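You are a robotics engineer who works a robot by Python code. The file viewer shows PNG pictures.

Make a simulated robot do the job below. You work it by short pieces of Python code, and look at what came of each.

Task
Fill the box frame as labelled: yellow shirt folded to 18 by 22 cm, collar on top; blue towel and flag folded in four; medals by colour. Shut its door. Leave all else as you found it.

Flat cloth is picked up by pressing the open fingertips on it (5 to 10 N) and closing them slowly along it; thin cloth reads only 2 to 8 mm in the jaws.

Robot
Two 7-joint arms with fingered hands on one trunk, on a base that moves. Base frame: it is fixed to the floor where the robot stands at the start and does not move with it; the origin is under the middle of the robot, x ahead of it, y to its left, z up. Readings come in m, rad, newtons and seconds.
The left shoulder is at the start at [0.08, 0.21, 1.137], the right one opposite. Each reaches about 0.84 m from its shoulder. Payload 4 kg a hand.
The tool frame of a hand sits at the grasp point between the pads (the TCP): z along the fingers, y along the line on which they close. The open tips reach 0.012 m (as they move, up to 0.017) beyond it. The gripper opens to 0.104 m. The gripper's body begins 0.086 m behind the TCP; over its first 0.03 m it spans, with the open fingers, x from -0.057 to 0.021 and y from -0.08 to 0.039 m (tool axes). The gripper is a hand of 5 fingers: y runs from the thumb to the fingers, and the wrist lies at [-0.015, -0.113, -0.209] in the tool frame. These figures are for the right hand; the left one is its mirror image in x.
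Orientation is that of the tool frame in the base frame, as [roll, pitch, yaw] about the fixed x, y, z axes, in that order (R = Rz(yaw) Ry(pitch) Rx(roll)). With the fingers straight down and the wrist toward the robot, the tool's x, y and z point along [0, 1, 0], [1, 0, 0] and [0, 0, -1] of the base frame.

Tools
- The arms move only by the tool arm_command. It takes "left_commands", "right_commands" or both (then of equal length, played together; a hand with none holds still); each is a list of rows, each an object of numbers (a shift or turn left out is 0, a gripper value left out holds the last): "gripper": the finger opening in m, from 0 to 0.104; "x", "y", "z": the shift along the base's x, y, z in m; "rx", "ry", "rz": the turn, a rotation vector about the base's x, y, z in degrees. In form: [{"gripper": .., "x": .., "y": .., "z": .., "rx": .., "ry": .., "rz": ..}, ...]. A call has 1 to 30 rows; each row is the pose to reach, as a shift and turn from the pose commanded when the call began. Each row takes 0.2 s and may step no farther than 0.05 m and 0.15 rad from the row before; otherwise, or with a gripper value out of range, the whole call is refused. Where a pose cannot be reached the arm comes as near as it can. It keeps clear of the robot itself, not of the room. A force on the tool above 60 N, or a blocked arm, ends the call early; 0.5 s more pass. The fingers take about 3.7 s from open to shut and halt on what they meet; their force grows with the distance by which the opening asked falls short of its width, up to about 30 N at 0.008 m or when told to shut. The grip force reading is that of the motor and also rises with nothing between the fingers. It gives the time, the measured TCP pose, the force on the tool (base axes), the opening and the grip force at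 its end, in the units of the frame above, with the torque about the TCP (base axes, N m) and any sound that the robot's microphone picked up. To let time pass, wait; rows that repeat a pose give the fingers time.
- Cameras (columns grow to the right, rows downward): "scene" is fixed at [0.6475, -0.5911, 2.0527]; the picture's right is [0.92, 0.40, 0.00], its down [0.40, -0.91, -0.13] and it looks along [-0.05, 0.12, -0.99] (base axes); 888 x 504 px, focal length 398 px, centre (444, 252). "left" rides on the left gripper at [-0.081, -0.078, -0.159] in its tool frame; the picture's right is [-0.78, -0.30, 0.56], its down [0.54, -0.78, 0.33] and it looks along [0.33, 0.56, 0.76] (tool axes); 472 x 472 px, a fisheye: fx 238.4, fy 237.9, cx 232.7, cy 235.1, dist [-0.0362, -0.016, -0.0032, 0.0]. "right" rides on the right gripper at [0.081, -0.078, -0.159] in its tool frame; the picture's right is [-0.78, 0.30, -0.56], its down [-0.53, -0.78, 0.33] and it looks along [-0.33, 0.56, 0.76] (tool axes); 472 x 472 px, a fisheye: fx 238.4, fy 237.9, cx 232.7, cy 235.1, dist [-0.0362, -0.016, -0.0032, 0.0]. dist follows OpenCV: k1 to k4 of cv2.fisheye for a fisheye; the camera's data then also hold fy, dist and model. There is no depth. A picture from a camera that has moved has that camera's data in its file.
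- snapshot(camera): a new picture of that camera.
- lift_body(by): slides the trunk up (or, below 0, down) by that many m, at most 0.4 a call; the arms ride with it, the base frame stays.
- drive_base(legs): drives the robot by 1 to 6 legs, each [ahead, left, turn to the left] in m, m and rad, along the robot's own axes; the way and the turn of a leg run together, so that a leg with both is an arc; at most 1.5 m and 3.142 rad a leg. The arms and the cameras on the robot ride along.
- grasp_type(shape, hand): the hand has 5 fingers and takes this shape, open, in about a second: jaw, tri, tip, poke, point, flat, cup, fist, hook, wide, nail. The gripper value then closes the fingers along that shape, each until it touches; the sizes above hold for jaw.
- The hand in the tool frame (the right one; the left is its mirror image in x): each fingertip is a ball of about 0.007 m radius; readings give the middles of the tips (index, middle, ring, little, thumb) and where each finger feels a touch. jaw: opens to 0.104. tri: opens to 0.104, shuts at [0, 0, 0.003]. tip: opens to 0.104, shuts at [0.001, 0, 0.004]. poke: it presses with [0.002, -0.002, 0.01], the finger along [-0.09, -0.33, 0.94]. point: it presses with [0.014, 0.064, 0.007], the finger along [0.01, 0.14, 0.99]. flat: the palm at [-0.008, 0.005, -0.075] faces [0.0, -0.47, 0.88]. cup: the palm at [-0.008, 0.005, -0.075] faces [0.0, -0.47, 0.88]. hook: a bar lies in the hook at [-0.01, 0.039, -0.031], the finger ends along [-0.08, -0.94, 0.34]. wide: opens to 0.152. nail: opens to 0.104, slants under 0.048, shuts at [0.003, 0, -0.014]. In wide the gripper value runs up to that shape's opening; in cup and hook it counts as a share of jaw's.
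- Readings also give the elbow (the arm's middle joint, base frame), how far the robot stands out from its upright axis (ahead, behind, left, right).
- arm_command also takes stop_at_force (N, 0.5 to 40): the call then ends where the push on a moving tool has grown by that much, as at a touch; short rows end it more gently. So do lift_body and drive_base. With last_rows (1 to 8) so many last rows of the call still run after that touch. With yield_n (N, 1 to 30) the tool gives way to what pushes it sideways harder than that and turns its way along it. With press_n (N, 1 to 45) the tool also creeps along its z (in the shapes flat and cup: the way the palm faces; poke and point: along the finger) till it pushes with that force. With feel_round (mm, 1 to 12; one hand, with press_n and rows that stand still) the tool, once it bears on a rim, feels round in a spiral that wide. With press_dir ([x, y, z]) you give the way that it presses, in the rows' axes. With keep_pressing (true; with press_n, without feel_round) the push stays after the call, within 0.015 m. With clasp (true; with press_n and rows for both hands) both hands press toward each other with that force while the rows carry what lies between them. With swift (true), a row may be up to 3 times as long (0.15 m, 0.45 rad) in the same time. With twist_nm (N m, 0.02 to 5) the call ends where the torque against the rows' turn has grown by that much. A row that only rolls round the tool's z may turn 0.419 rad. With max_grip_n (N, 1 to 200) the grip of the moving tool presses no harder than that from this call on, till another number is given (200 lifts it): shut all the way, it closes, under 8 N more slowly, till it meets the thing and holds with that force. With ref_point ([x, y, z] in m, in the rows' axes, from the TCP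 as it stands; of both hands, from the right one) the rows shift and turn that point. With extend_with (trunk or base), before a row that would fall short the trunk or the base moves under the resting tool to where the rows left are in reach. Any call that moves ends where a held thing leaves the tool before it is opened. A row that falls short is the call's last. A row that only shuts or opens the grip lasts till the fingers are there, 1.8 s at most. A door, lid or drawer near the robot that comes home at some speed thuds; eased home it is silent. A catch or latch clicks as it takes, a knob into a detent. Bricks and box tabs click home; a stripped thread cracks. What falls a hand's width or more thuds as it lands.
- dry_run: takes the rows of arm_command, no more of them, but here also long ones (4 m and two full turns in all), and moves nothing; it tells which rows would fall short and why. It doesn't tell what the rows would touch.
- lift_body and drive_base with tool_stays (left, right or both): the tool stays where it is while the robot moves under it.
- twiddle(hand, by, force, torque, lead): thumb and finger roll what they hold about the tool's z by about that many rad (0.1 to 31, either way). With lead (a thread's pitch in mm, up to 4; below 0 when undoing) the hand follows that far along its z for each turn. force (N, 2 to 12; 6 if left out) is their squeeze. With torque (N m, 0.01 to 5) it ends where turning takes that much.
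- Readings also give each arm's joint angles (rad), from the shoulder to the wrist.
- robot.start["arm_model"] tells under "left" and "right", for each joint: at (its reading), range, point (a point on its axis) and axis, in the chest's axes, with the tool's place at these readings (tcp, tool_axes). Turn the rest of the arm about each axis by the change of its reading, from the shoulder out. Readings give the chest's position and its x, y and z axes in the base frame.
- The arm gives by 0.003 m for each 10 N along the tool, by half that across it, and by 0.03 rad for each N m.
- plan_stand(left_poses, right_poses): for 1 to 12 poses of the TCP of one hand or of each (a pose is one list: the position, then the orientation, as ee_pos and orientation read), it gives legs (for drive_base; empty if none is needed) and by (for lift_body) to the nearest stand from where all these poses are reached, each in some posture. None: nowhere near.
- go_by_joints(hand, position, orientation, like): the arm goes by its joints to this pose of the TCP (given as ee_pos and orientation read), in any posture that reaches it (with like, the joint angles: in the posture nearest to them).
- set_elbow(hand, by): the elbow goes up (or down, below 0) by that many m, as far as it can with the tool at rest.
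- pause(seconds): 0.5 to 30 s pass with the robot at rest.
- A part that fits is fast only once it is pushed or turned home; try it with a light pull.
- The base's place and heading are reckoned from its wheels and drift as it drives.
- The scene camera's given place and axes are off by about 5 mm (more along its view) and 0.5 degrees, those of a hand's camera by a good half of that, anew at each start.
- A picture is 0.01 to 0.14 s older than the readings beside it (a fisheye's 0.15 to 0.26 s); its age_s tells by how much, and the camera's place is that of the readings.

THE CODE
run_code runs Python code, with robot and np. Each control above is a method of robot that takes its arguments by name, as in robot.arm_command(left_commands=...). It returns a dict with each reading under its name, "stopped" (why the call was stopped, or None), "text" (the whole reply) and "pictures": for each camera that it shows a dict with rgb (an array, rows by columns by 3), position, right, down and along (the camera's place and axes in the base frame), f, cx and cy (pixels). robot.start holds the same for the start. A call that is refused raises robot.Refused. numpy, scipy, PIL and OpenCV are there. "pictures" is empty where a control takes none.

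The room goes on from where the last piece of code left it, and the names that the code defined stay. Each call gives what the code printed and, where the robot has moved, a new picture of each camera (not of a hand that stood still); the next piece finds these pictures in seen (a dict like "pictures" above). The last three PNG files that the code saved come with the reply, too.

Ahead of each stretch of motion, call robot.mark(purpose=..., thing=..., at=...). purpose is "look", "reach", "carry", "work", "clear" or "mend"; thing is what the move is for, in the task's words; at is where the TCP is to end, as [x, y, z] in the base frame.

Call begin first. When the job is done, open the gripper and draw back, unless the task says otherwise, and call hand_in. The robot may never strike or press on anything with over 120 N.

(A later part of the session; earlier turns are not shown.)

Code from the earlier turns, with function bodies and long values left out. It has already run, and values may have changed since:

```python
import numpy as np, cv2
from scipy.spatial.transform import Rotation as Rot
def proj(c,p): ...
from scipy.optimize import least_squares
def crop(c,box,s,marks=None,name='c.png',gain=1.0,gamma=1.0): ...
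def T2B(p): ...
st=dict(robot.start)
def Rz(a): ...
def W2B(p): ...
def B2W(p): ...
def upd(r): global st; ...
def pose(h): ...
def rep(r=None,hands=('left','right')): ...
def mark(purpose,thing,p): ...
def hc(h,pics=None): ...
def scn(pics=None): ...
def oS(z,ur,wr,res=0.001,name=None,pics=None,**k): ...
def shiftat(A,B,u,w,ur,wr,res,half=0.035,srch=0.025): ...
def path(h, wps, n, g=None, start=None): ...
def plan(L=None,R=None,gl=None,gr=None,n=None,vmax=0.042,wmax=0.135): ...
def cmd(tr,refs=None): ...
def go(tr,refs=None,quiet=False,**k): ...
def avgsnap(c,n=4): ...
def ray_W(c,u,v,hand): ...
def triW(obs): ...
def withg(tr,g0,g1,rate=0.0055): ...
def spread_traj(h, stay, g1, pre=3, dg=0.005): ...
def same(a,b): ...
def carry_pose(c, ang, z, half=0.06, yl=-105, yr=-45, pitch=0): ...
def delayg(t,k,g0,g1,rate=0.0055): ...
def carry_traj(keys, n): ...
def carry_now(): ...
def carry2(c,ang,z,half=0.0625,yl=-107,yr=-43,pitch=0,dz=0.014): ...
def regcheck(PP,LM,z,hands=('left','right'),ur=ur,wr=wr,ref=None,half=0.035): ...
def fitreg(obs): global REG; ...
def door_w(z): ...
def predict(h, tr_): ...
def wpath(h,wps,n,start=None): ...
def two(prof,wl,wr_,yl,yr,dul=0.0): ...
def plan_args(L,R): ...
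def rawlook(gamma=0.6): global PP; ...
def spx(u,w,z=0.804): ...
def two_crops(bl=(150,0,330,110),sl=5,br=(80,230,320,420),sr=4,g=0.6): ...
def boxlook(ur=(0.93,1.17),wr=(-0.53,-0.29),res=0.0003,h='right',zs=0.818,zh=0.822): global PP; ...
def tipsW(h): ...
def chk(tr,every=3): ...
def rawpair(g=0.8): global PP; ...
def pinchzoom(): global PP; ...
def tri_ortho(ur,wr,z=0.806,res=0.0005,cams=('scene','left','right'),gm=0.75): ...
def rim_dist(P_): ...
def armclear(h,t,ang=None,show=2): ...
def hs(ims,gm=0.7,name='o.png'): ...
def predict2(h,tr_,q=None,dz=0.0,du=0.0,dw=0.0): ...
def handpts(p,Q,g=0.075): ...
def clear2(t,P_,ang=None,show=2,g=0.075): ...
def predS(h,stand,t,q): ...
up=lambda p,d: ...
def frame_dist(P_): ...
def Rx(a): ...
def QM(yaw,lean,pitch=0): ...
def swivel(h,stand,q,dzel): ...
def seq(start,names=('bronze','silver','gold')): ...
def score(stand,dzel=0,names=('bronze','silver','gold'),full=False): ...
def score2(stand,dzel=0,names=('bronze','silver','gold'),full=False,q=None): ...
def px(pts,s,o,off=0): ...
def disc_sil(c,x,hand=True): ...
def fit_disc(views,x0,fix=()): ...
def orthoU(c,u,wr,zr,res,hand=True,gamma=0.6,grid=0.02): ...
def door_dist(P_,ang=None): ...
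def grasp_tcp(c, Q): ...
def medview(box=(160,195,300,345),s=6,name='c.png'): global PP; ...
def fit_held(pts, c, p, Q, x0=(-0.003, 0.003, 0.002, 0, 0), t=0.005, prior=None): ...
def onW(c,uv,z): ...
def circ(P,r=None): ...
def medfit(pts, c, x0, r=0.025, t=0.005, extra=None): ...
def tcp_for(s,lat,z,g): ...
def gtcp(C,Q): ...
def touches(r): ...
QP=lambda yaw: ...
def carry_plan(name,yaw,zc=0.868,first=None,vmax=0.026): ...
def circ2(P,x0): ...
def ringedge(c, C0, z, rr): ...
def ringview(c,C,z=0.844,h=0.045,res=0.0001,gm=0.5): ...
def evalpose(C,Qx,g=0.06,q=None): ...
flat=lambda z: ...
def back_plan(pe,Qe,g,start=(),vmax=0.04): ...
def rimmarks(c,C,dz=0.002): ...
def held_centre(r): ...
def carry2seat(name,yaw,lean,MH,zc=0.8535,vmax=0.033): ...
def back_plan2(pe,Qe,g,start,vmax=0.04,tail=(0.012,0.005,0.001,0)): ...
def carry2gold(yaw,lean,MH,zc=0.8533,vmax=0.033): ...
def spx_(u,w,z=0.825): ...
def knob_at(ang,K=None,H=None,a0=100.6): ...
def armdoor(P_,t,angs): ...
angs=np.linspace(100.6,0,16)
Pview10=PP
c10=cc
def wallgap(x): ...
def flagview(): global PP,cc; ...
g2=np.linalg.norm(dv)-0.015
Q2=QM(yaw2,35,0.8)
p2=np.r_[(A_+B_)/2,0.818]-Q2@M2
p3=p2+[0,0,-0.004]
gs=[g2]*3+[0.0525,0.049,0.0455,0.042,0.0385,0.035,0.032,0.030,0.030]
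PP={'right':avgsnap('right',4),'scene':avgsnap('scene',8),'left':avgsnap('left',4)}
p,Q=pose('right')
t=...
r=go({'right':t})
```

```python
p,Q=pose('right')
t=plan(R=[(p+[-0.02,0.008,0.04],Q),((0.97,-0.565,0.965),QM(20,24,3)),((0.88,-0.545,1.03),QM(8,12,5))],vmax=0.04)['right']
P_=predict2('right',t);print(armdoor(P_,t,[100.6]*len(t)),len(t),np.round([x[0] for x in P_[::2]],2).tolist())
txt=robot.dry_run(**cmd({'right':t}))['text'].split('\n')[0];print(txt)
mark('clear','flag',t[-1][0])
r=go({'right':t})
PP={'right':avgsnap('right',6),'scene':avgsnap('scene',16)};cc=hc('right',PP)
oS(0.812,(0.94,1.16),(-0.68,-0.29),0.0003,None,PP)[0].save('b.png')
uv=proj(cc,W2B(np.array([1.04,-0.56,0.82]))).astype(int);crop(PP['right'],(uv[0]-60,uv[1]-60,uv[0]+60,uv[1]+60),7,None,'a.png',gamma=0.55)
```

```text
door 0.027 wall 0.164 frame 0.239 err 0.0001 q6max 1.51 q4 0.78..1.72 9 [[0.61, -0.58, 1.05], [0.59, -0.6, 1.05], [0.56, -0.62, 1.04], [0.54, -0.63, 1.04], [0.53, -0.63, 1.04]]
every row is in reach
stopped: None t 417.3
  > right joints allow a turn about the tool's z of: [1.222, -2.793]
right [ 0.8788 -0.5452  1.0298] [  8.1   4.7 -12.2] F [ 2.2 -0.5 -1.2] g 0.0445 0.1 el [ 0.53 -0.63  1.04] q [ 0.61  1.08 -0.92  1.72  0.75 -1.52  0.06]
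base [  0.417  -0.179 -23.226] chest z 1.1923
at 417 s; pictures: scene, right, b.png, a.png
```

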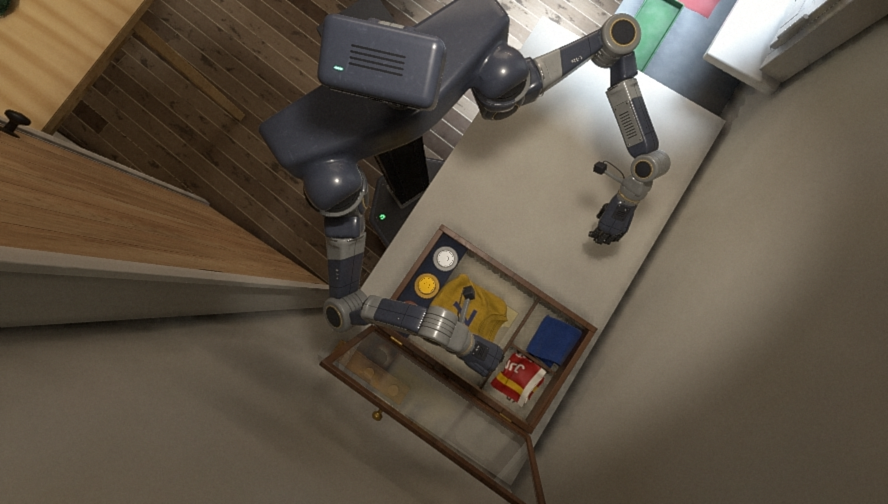

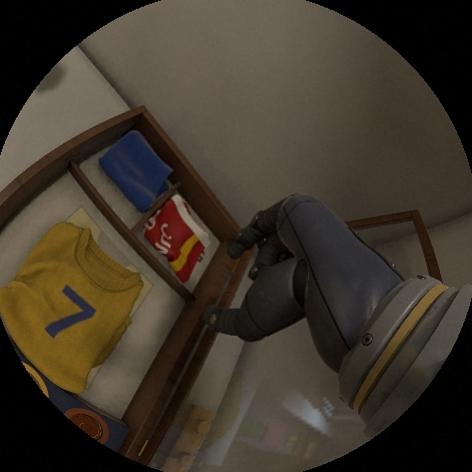

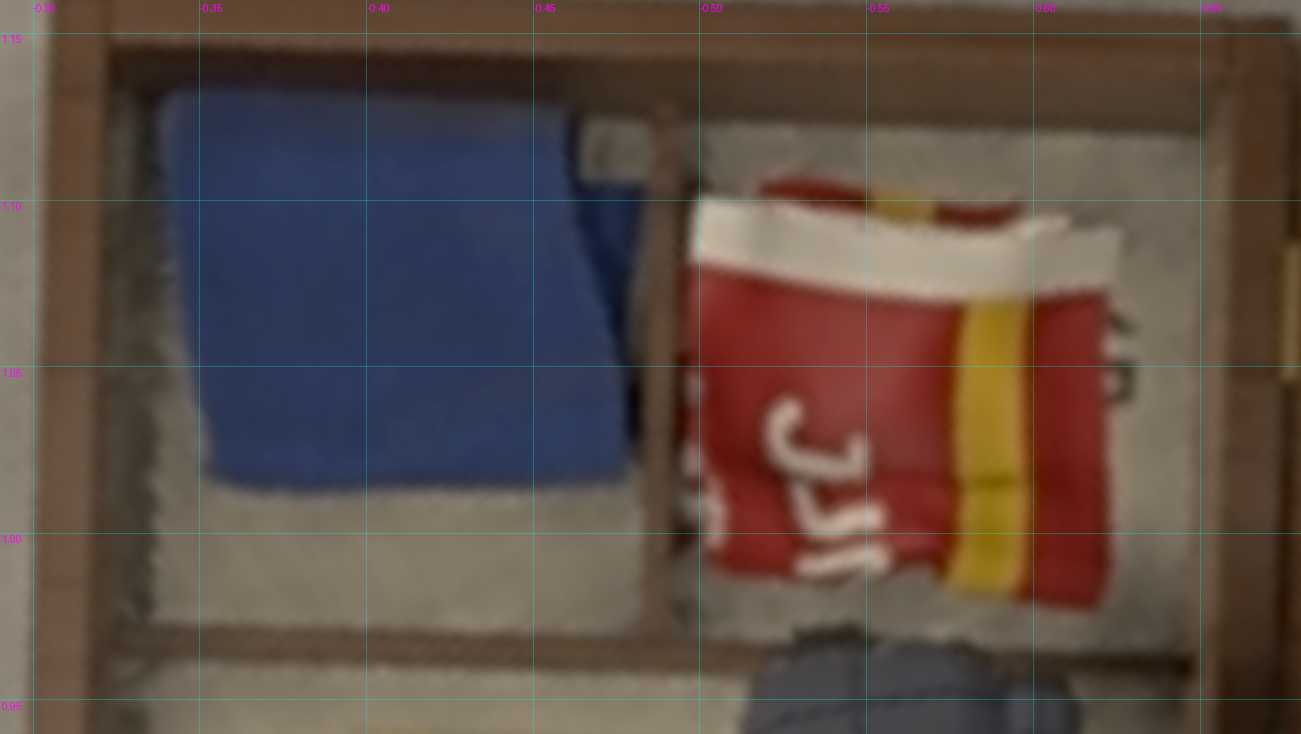

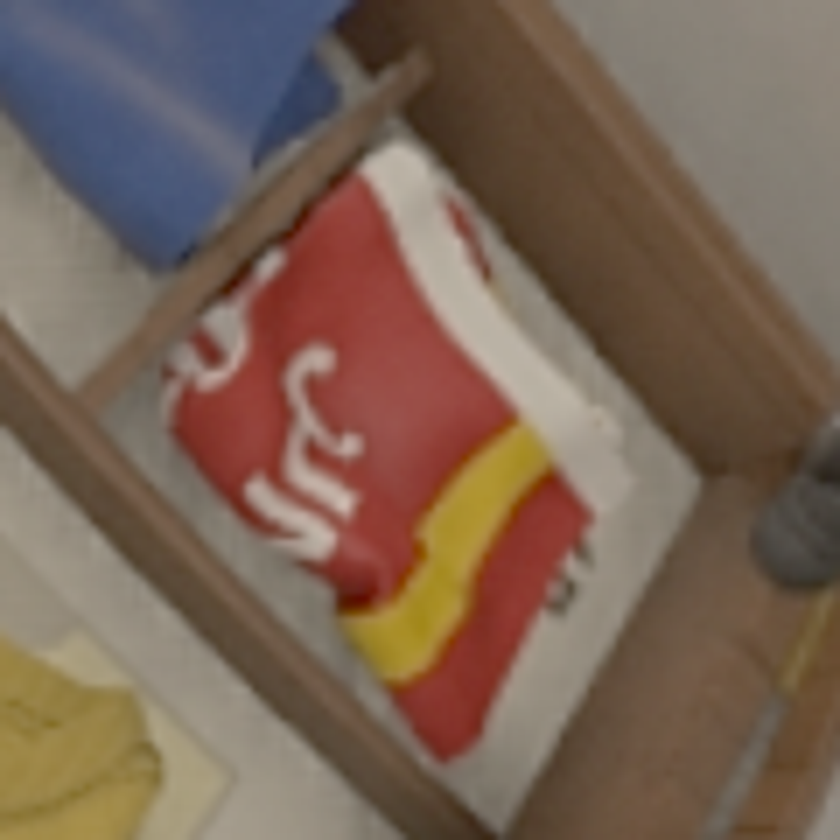

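```python
urb,wrb=(0.52,1.2),(-0.74,-0.24)
Aimg=oS(0.867,urb,wrb,0.001,None,Pview10)[1];Bimg=oS(0.867,urb,wrb,0.001,None,PP)[1];obs=[]
for u_,w_ in ((0.605,-0.32),(1.14,-0.318),(1.14,-0.66),(0.962,-0.33),(0.66,-0.385),(1.06,-0.66)):
    s_=shiftat(Aimg,Bimg,u_,w_,urb,wrb,0.001,half=0.025);print((u_,w_),np.round(s_,4));obs.append((u_,w_,*s_))
obs=np.array(obs);ok=obs[:,4]>0.8;c0=np.array([0.87,-0.485])
sol=least_squares(lambda x:(np.c_[x[0]-x[2]*(obs[ok,1]-c0[1]),x[1]+x[2]*(obs[ok,0]-c0[0])]-obs[ok,2:4]).ravel()/0.001,[0,0,0],loss='soft_l1');BX=sol.x;print(BX,np.degrees(BX[2]),sol.fun.round(1))
def boxmove(P_):
    P_=np.array(P_,float);o=np.r_[c0,0];return Rz(BX[2])@(P_-o)+o+[BX[0],BX[1],0]
print('knob',boxmove([0.752,-0.7612,1.2]),'hinge ends',boxmove([0.597,-0.668,0.872]),boxmove([1.145,-0.668,0.872]))
crop(PP['scene'],(350,390,410,440),16,proj(scn(PP),T2B(boxmove([0.752,-0.7612,1.2])[None])),'b.png',gamma=0.7)
# the hinge knuckles and the door's edge, from the hand camera's view before the shift
crop(Pview10['right'],(195,370,255,472),9,None,'a.png',gamma=0.55)
```

```text
(0.605, -0.32) [0.001  0.01   0.9894]
(1.14, -0.318) [ 0.     -0.004   0.9803]
(1.14, -0.66) [ 0.     -0.013   0.4831]
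(0.962, -0.33) [0.     0.     0.9315]
(0.66, -0.385) [-0.001   0.009   0.8557]
(1.06, -0.66) [-0.009  -0.002   0.9038]
[-0.004   0.003  -0.0271] -1.5528249626919264 [-0.6  0.2  0.5 -0.3  0.2  0.5 -0.3 -0.3  0.2 -0.1]
knob [ 0.7405 -0.7549  1.2   ] hinge ends [ 0.5881 -0.6575  0.872 ] [ 1.1359 -0.6724  0.872 ]
at 417 s; pictures: b.png, a.png
```

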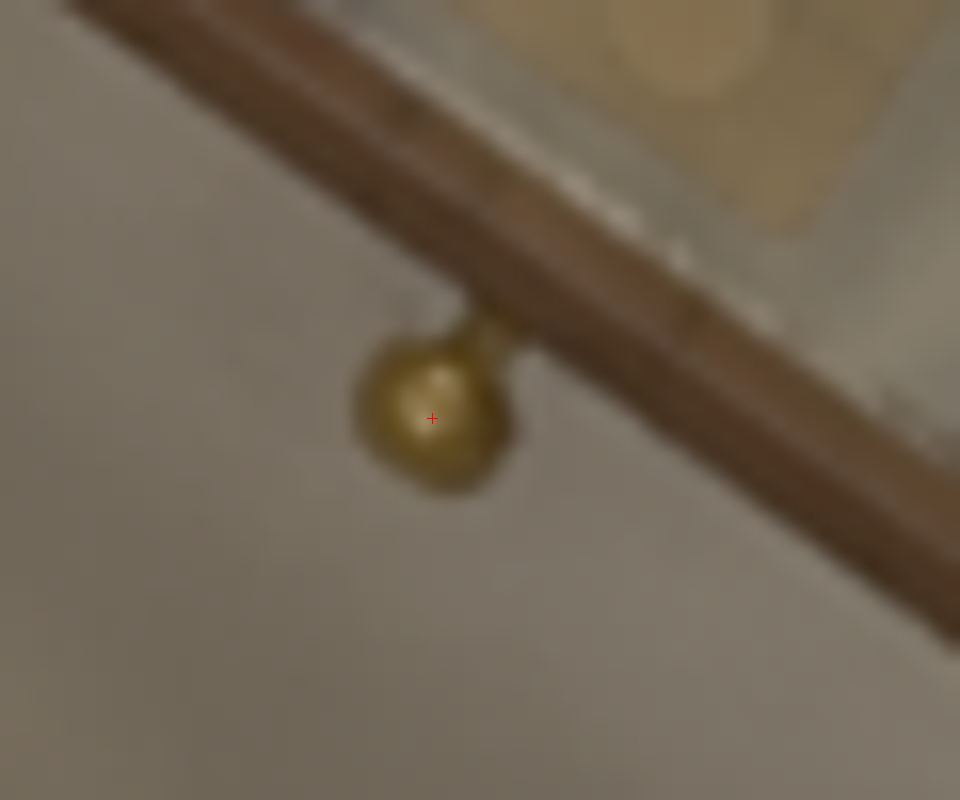

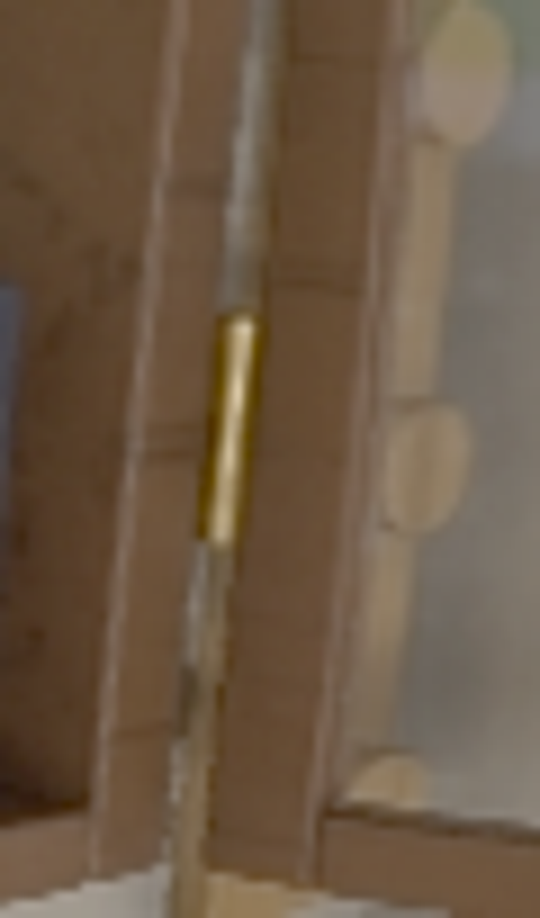

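```python
cS10=scn(Pview10)
crop(Pview10['scene'],(384,332,412,358),30,None,'a.png',gamma=0.7)
for q in ((243,315),(218,542)):
    uv=px([q],9,(195,370))[0]
    print([np.round(onW(c10,uv,z),4).tolist() for z in (0.865,0.87,0.875)])
for z in (0.865,0.87,0.875):
    o,d=ray_W(cS10,397.3,344.6,False);print(z,np.round(o+d*(z-o[2])/d[2],4))
# door's far edge seen from the hand camera: corners of the frame
for q in ((800,277),(492,333)):
    o,d=ray_W(c10,q[0]/2-0.5,q[1]/2-0.5,True);print(np.round(o+d*(1.145-o[0])/d[0],4))
Pl=hc('left',PP) if 'left' in PP else None
crop(Pview10['right'],(225,125,425,215),5,None,'b.png',gamma=0.55)
```

```text
[[0.6991, -0.6719, 0.865], [0.7002, -0.6648, 0.87], [0.7013, -0.6578, 0.875]]
[[0.6592, -0.6713, 0.865], [0.6613, -0.6643, 0.87], [0.6635, -0.6572, 0.875]]
0.865 [ 0.6831 -0.6666  0.865 ]
0.87 [ 0.6833 -0.6658  0.87  ]
0.875 [ 0.6836 -0.665   0.875 ]
[ 1.145  -0.7365  1.2191]
[ 1.145  -0.6723  0.8715]
at 417 s; pictures: a.png, b.png
```

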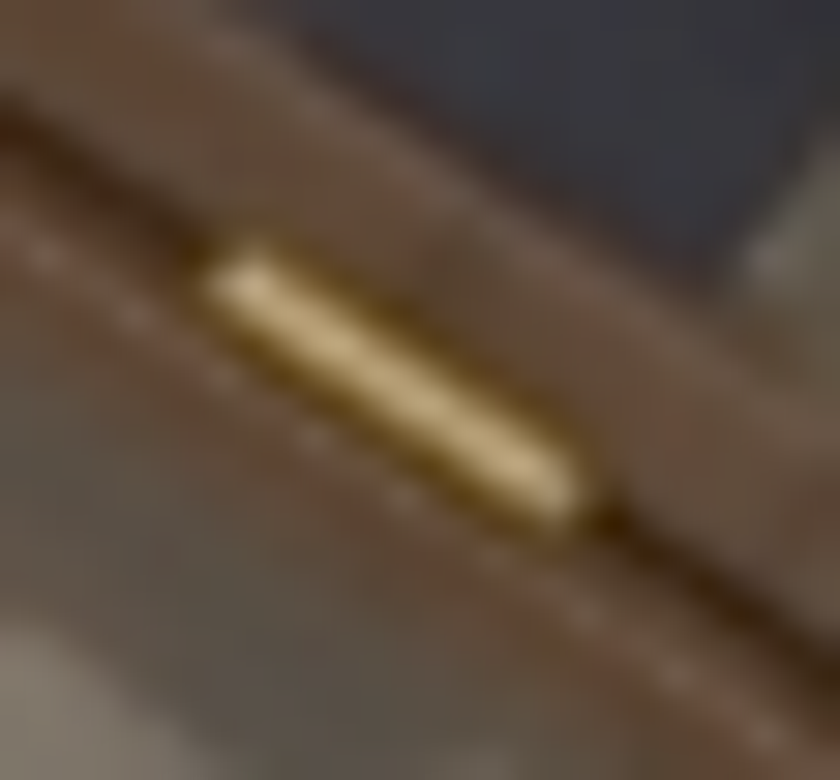

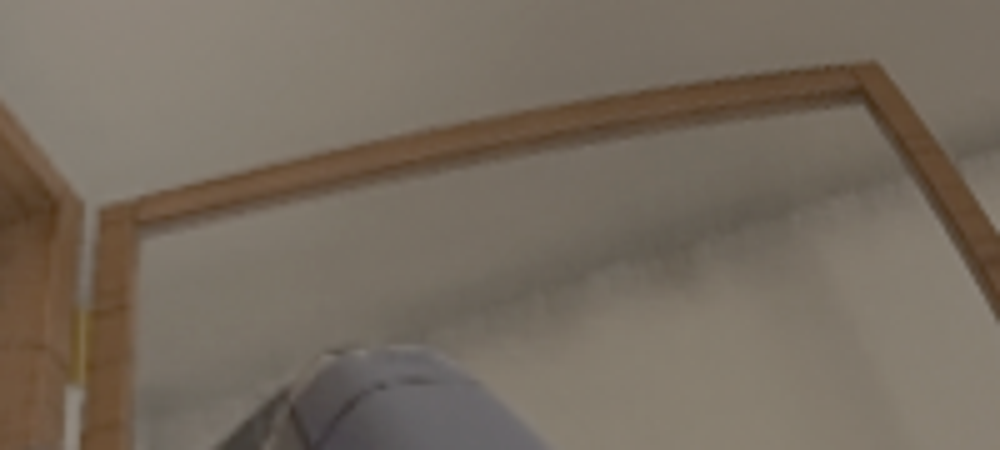

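```python
def boxinv(P_):
    o=np.r_[c0,0];return Rz(-BX[2])@(np.array(P_,float)-o-[BX[0],BX[1],0])+o
_door0=door_dist if '_door0' not in globals() else _door0
def door_dist(P_,ang=None): return _door0(boxinv(P_),ang)
HAX=Rz(BX[2])@np.array([1.,0,0]);HP=boxmove([0.752,-0.6665,0.8685]);KN=boxmove([0.7515,-0.7615,1.2005]);A0=100.5
def knob_at(ang,K=None): return HP+Rot.from_rotvec(HAX*np.radians(ang-A0)).apply((KN if K is None else K)-HP)
print(HP,KN,knob_at(0))
p,Q=pose('right');yawb=np.degrees(BX[2])
for dz in (0.14,0.18,0.22):
  for pit in (0,8):
    Qk=QM(yawb,0,pit);s0_=(p+[0,0,dz],Q)
    t3=path('right',[((0.83,-0.61,1.255),QM(3,7,5)),((0.77,-0.70,1.275),Qk),(KN+[0,0,0.05],Qk),(KN+[0,0,0.0],Qk)],12,start=s0_)
    P3_=predict2('right',t3,dz=dz)
    t4=[(knob_at(a),Qk,None) for a in angs];P4_=predict2('right',t4,q=P3_[-1][3],dz=dz)
    print(dz,pit,'reach',armdoor(P3_,t3,[100.6]*12));print('      arc',armdoor(P4_,t4,angs),P4_[0][0].round(2),P4_[8][0].round(2),P4_[-1][0].round(2))
```

```text
[ 0.7431 -0.6602  0.8685] [ 0.74   -0.7552  1.2005] [ 0.7519 -0.3166  0.9014]
0.14 0 reach door 0.027 wall 0.045 frame 0.139 err 0.0000 q6max 1.83 q4 1.36..1.72
      arc door 0.042 wall 0.044 frame 0.139 err 0.0002 q6max 1.88 q4 1.41..2.23 [ 0.44 -0.67  1.2 ] [ 0.5  -0.61  1.13] [ 0.42 -0.52  1.06]
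0.14 8 reach door 0.027 wall 0.046 frame 0.133 err 0.0000 q6max 1.74 q4 1.46..1.72
      arc door 0.043 wall 0.045 frame 0.133 err 0.0002 q6max 1.79 q4 1.49..2.33 [ 0.43 -0.66  1.17] [ 0.47 -0.58  1.1 ] [ 0.39 -0.53  1.06]
0.18 0 reach door 0.042 wall 0.045 frame 0.132 err 0.0000 q6max 1.76 q4 1.41..1.73
      arc door 0.053 wall 0.044 frame 0.132 err 0.0002 q6max 1.80 q4 1.44..2.21 [ 0.43 -0.66  1.21] [ 0.46 -0.58  1.14] [ 0.4  -0.51  1.09]
0.18 8 reach door 0.042 wall 0.046 frame 0.127 err 0.0000 q6max 1.67 q4 1.49..1.73
      arc door 0.053 wall 0.045 frame 0.128 err 0.0002 q6max 1.70 q4 1.51..2.30 [ 0.41 -0.64  1.19] [ 0.43 -0.54  1.1 ] [ 0.37 -0.51  1.09]
0.22 0 reach door 0.052 wall 0.045 frame 0.128 err 0.0000 q6max 1.69 q4 1.44..1.75
      arc door 0.064 wall 0.044 frame 0.128 err 0.0002 q6max 1.71 q4 1.45..2.19 [ 0.42 -0.65  1.23] [ 0.43 -0.54  1.15] [ 0.39 -0.49  1.13]
0.22 8 reach door 0.052 wall 0.046 frame 0.122 err 0.0000 q6max 1.60 q4 1.51..1.75
      arc door 0.063 wall 0.045 frame 0.127 err 0.0002 q6max 1.61 q4 1.51..2.26 [ 0.4  -0.63  1.21] [ 0.4  -0.46  1.12] [ 0.33 -0.25  1.17]
at 417 s; pictures: none, as the robot has not moved
```

```python
mark('reach','door knob',KN)
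r=robot.lift_body(by=0.19);rep(r,('right',))
r=robot.grasp_type(shape='tri',hand='right');rep(r,('right',));print(st['right_fingertips'])
Qk=QM(yawb,0,1.5);pk=KN+[0,-0.002,0.05]
t=plan(R=[((0.83,-0.615,1.262),QM(3,6,4)),((0.772,-0.705,1.275),Qk),(pk+[0.002,0.004,0.008],Qk)],gr=0.05,vmax=0.036)['right']+[(pk+[0,0,0.002],Qk,0.05),(pk,Qk,0.05)]
P_=predict2('right',t);print(armdoor(P_,t,[100.6]*len(t)),len(t))
hc_=min(min(door_dist(x)-r_-0.012 for x,r_ in handpts(p_,Q_,0.08)) for p_,Q_,_ in t);print('hand/door',hc_,[round(x[2],3) for x in t])
txt=robot.dry_run(**cmd({'right':t}))['text'].split('\n')[0];print(txt)
if hc_>0.012 and 'every row' in txt:
    r=go({'right':t});touches(r)
    PP={'right':avgsnap('right',10),'scene':avgsnap('scene',8)};cc=hc('right',PP)
    crop(PP['right'],(140,215,290,365),6,proj(cc,W2B(KN[None])),'a.png',gamma=0.55)
```

```text
stopped: None t 420.1
right [ 0.8798 -0.5448  1.2193] [  8.2   4.6 -12.2] F [-0.8 -0.5 -0.9] g 0.0445 0.1 el [ 0.53 -0.64  1.23] q [ 0.61  1.09 -0.93  1.72  0.76 -1.52  0.07]
base [  0.417  -0.179 -23.226] chest z 1.381
stopped: None t 421.1
right [ 0.8795 -0.5448  1.2199] [  8.2   4.6 -12.2] F [-0.7 -0.5 -0.7] g 0.0954 0.1 el [ 0.53 -0.64  1.23] q [ 0.61  1.09 -0.93  1.72  0.76 -1.52  0.07]
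base [  0.417  -0.179 -23.226] chest z 1.381
[[0.0078, 0.0558, 0.0047], [-0.0094, 0.0548, 0.0045], [-0.0244, -0.0081, -0.0559], [-0.0361, -0.0096, -0.0624], [-0.0002, -0.0591, 0.0025]]
door 0.041 wall 0.043 frame 0.131 err 0.0001 q6max 1.72 q4 1.42..1.72 12
hand/door 0.015970020237621573 [0.09, 0.084, 0.079, 0.073, 0.067, 0.062, 0.056, 0.051, 0.05, 0.05, 0.05, 0.05]
every row is in reach
stopped: None t 424.6
  > right joints allow a turn about the tool's z of: [2.094, -1.396]
right [ 0.74   -0.7568  1.2499] [-1.6  1.8 -0. ] F [ 0.9 -1.7 -0.1] g 0.0486 0.1 el [ 0.43 -0.67  1.24] q [ 1.04  1.14 -0.62  1.45  1.12 -1.7  -0.37]
base [  0.417  -0.179 -23.226] chest z 1.3827
tips W [[0.7722, -0.7486, 1.2468], [0.772, -0.7668, 1.2468], [0.73, -0.7817, 1.3048], [0.7288, -0.7932, 1.3111], [0.7073, -0.7559, 1.2459]]
tips tool [[0.0091, 0.0319, 0.0041], [-0.0091, 0.0322, 0.0041], [-0.0252, -0.0075, -0.0552], [-0.0367, -0.0082, -0.0615], [0.0, -0.0328, 0.003]]
touch None
at 425 s; pictures: scene, right, left, a.png
```

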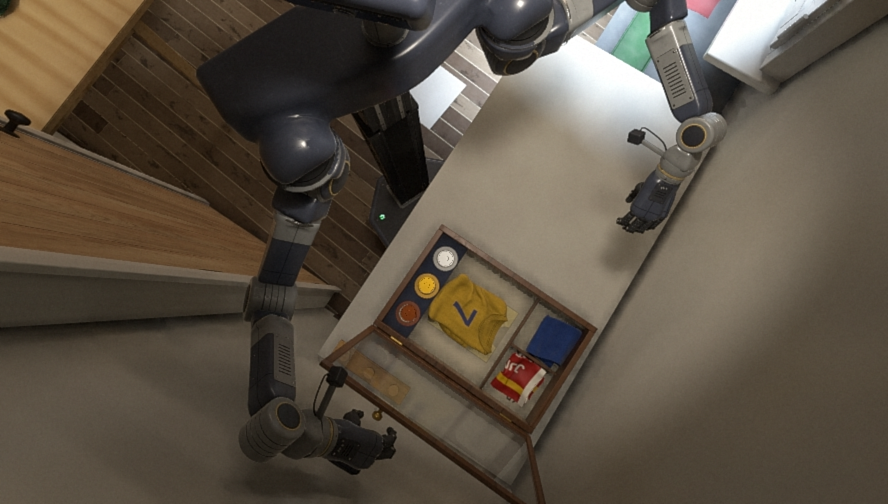

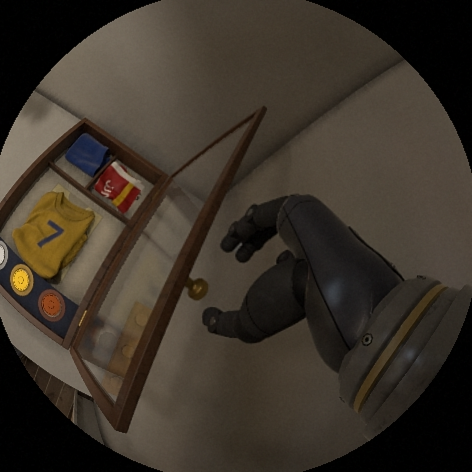

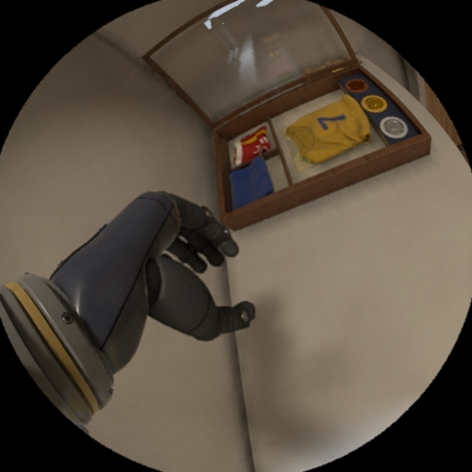

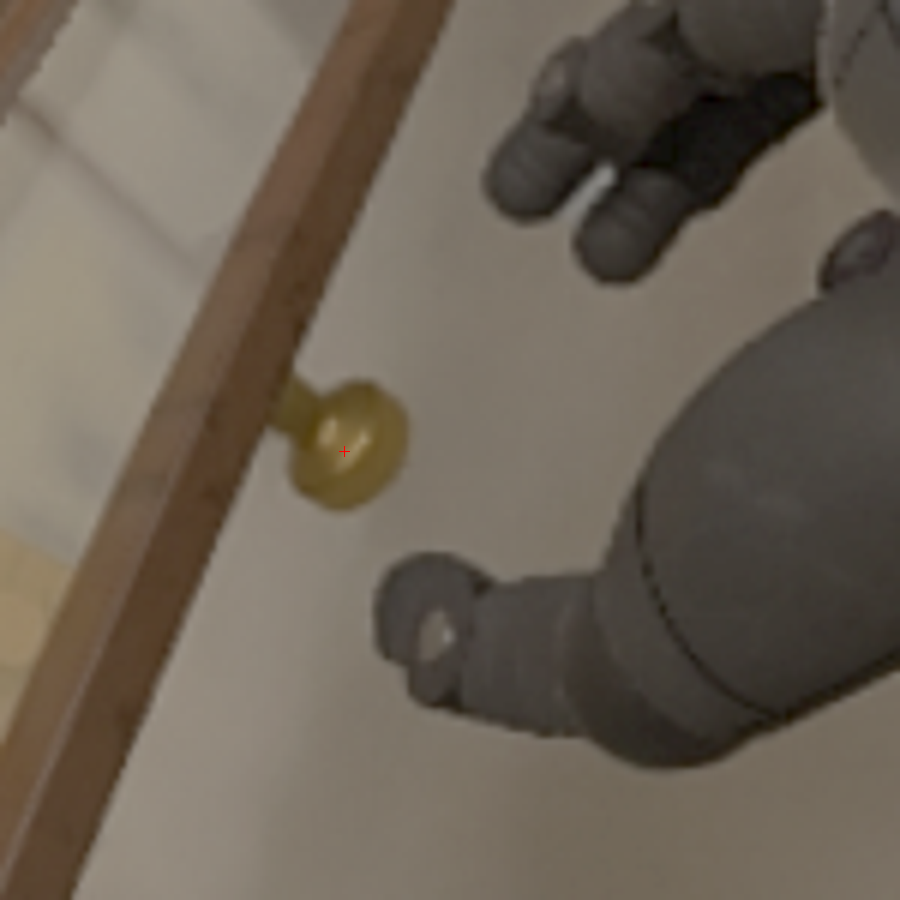

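```python
r=robot.pause(seconds=0.5);upd(r)
PP={'right':avgsnap('right',16),'scene':avgsnap('scene',16),'left':avgsnap('left',8)};cc=hc('right',PP);Pk=PP
a=crop(PP['right'],(175,268,219,312),18,None,None,gamma=0.55,gain=1.2);b=crop(PP['scene'],(366,404,388,426),36,None,None,gamma=0.6,gain=1.1);hs([a,b],1.0,'a.png')
print(B2W(cc['position']))
```

```text
[ 0.6602 -0.6749  1.4084]
at 425 s; pictures: scene, a.png
```

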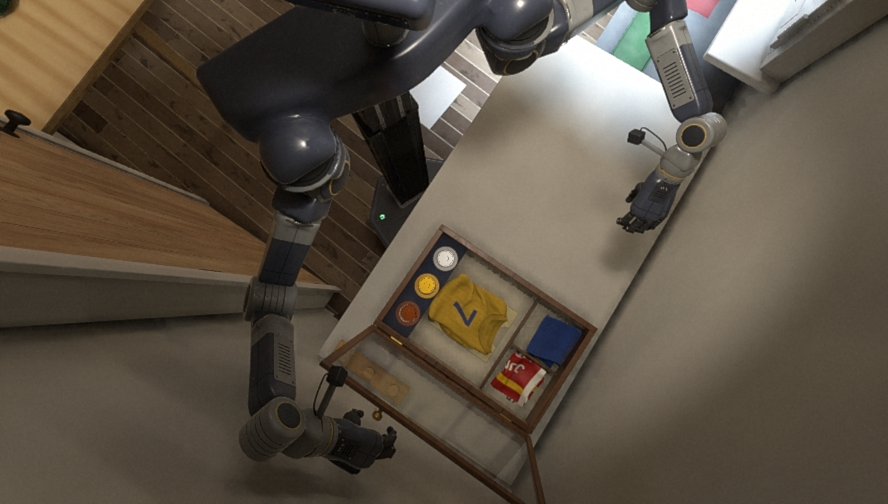

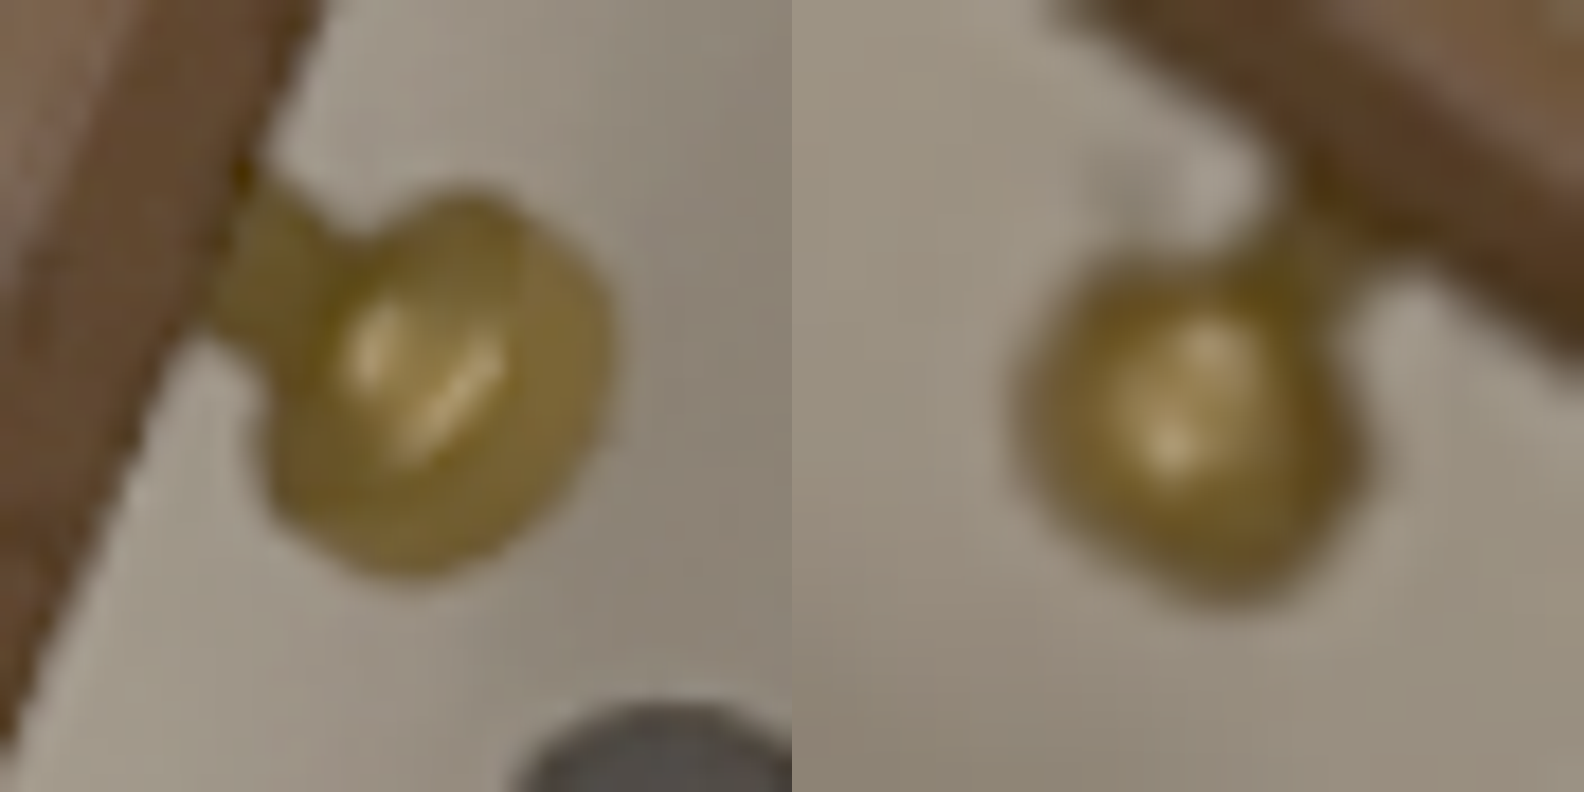

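```python
q1=px([(437,388)],18,(175,268))[0];q2=px([(403,430)],36,(366,404))[0]
K1,e=triW([(cc,*q1),(scn(PP),*q2)]);print('tri',np.round(K1,4),e)
for z in (1.195,1.2,1.205): print(z,np.round(onW(cc,q1,z),4))
# the door's top edge in this view: inner and outer edge near the knob
crop(PP['right'],(100,95,290,440),3,proj(cc,W2B(np.array([boxmove([u_,w_,z_]) for u_ in (0.597,0.752,0.9,1.145) for w_,z_ in ((-0.731,1.2165),(-0.7423,1.2144))]))),'a.png',gamma=0.55)
```

```text
tri [ 0.7403 -0.7545  1.2036] [0.0013, 0.0013]
1.195 [ 0.7436 -0.7593  1.195 ]
1.2 [ 0.7417 -0.7573  1.2   ]
1.205 [ 0.7397 -0.7553  1.205 ]
at 425 s; pictures: a.png
```

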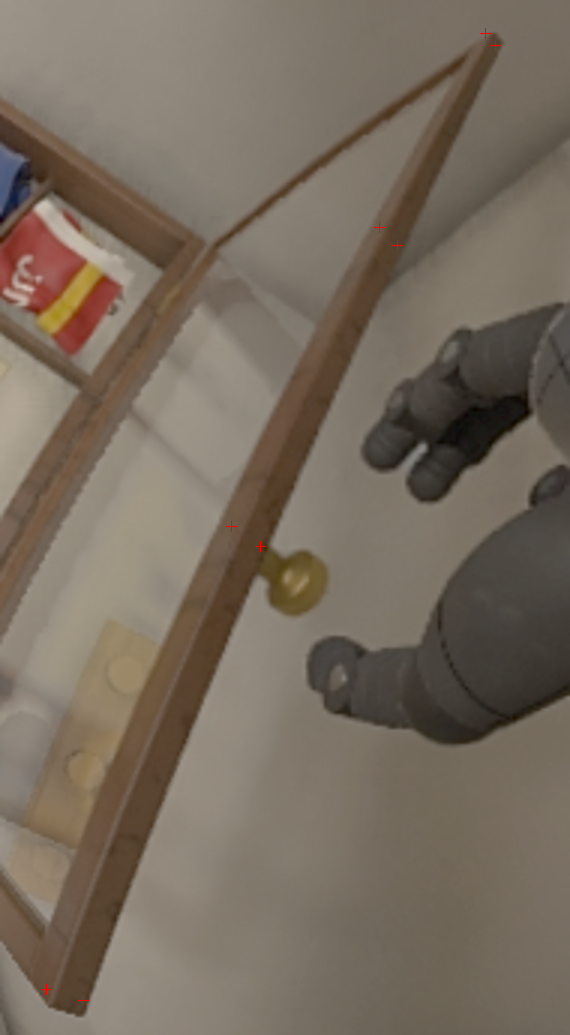

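```python
KN=np.array([0.7403,-0.756,1.2035]);Qk0=QM(yawb,-6,1.0);MK=np.array([0.0005,0.0005,-0.0015]);pg=KN-Qk0@MK
t=plan(R=[(pg+[0,-0.003,0.02],Qk0),(pg+[0,-0.0005,0.004],Qk0)],n=5)['right']+[(pg+[0,0,0.0008],Qk0,None),(pg,Qk0,None)]
t=withg(t,0.049,0.04,0.002)
P_=predict2('right',t);print(armdoor(P_,t,[100.6]*len(t)),len(t))
mark('reach','door knob',pg)
r=go({'right':t});touches(r)
PP={'right':avgsnap('right',12),'scene':avgsnap('scene',8)};cc=hc('right',PP)
crop(PP['right'],(170,215,280,345),7,proj(cc,W2B(KN[None])),'a.png',gamma=0.55)
```

```text
door 0.061 wall 0.019 frame 0.131 err 0.0002 q6max 1.69 q4 1.35..1.41 7
stopped: None t 426.6
  > right joints allow a turn about the tool's z of: [3.142, -1.222]
right [ 0.7395 -0.7567  1.2017] [-1.4  0.7  6. ] F [ 1.  -1.5 -1.6] g 0.0393 0.1 el [ 0.43 -0.66  1.22] q [ 1.04  1.05 -0.63  1.38  1.13 -1.67 -0.43]
base [  0.417  -0.179 -23.226] chest z 1.3827
tips W [[0.7673, -0.7484, 1.1998], [0.7663, -0.7656, 1.1975], [0.7306, -0.7873, 1.2539], [0.7299, -0.7994, 1.2584], [0.7119, -0.7561, 1.1986]]
tips tool [[0.0086, 0.0275, 0.0032], [-0.0087, 0.0269, 0.0036], [-0.0252, -0.0075, -0.0552], [-0.0368, -0.0079, -0.061], [-0.0004, -0.0277, 0.0027]]
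touch None
at 427 s; pictures: scene, right, a.png
```

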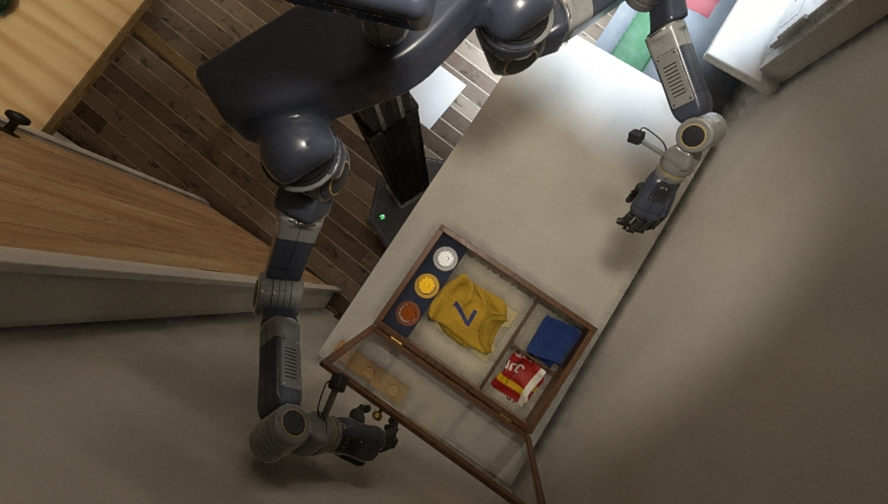

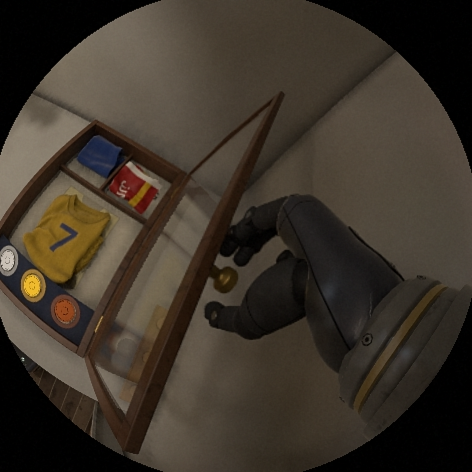

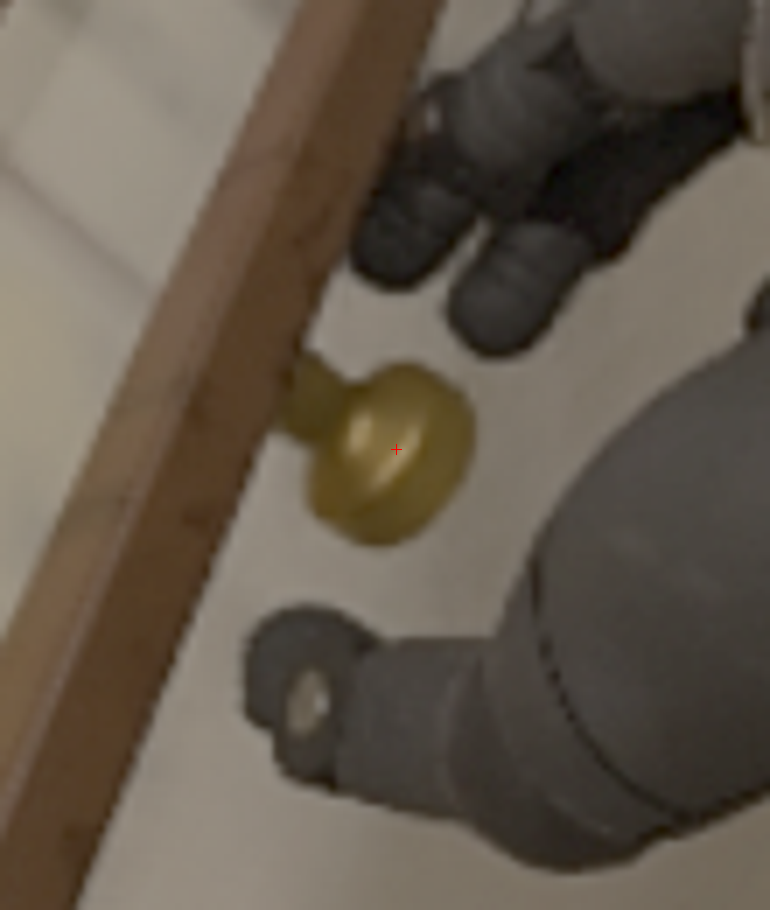

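```python
q3=px([(392,455)],7,(170,215))[0]
print('two hand views',triW([(hc('right',Pk),*q1),(cc,*q3)]),'with scene',triW([(hc('right',Pk),*q1),(cc,*q3),(scn(Pk),*q2)]))
pg=pg+[-0.0006,0,-0.0007]
mark('reach','door knob',pg)
r=go({'right':[(pg,Qk0,g_) for g_ in (0.034,0.0285,0.023,0.018,0.013,0.009,0.009,0.009)]},max_grip_n=16);touches(r)
medview((170,215,280,345),7,'a.png')
```

```text
two hand views (array([ 0.7445, -0.76  ,  1.1926]), [0.0002, 0.0002]) with scene (array([ 0.7404, -0.7554,  1.2022]), [0.001, 0.0009, 0.0017])
stopped: None t 429.8
  > right joints allow a turn about the tool's z of: [3.142, -1.222]
right [ 0.7366 -0.7559  1.1999] [-1.4  1.   6. ] F [-5.1  0.3 -1.1] g 0.0109 9.7 el [ 0.42 -0.66  1.22] q [ 1.05  1.04 -0.63  1.38  1.13 -1.67 -0.43]
base [  0.417  -0.179 -23.226] chest z 1.3828
tips W [[0.7472, -0.7468, 1.1982], [0.7426, -0.7654, 1.1981], [0.7306, -0.787, 1.2618], [0.7294, -0.8001, 1.2652], [0.7254, -0.7557, 1.198]]
tips tool [[0.0091, 0.0104, 0.0029], [-0.0095, 0.0062, 0.0009], [-0.0245, -0.0041, -0.0649], [-0.0372, -0.005, -0.0697], [-0.0002, -0.0112, 0.0017]]
touch [[0.0059, 0.0091, -0.0021], None, None, None, [0.0013, -0.0078, -0.0039]]
at 430 s; pictures: scene, right, a.png
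```

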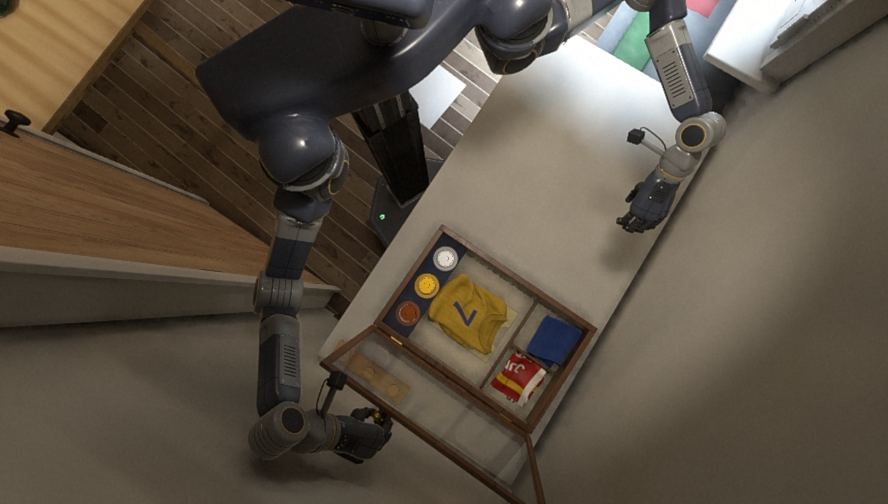

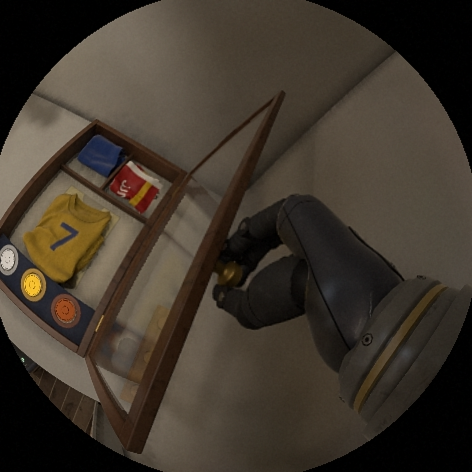

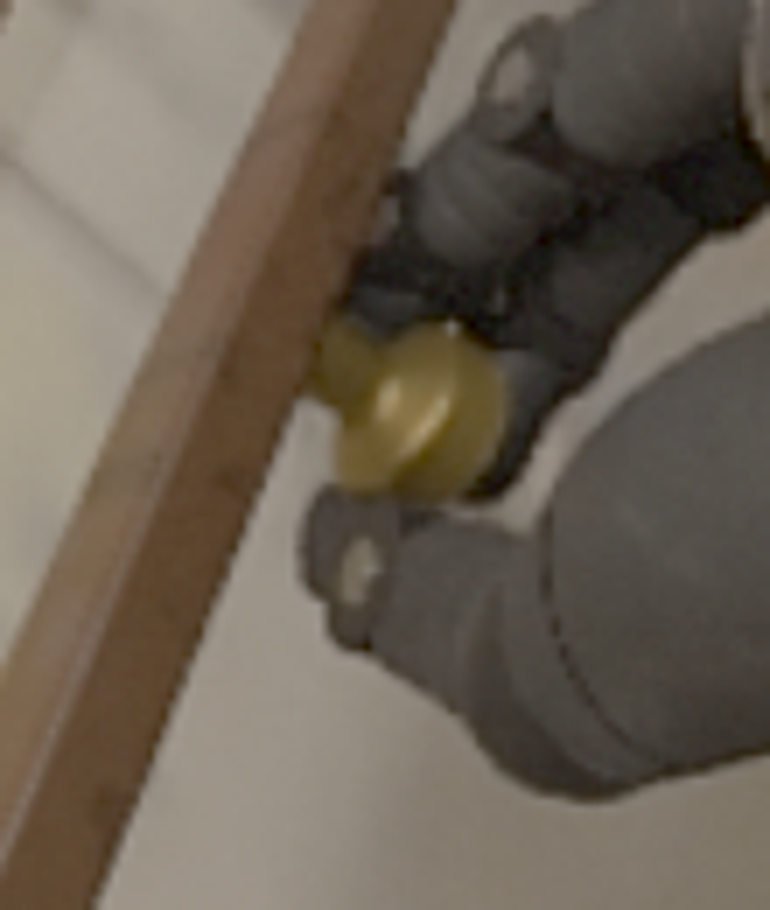

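```python
cc=hc('right',PP);p,Q=pose('right')
q4=px([(420,410)],7,(170,215))[0];o,d=ray_W(cc,*q4,True);ot,dt=Q.T@(o-p),Q.T@d
for zt in (-0.002,-0.006,-0.01):
    k=ot+dt*(zt-ot[2])/dt[2];print(np.round(k,4),np.round(p+Q@k,4))
Pg=PP
PL={'left':avgsnap('left',12)};cL=hc('left',PL)
a=crop(PL['left'],(125,35,175,85),12,proj(cL,W2B(boxmove([1.145,-0.731,1.2165])[None])),None,gamma=0.6)
b=crop(PP['right'],(108,412,158,462),12,None,None,gamma=0.5)
c_=crop(PP['right'],(255,75,305,125),12,None,None,gamma=0.5)
hs([a,b,c_],1.0,'a.png')
hs([crop(Pk['right'],(98,392,148,442),12,None,None,gamma=0.5),crop(Pk['right'],(238,90,288,140),12,None,None,gamma=0.5),crop(Pk['scene'],(310,352,335,377),24,None,None,gamma=0.6)],1.0,'b.png')
```

```text
[ 0.      0.0065 -0.002 ] [ 0.743  -0.7563  1.202 ]
[ 0.002   0.0044 -0.006 ] [ 0.7409 -0.7546  1.2062]
[ 0.0041  0.0023 -0.01  ] [ 0.7388 -0.753   1.2103]
at 430 s; pictures: a.png, b.png
```

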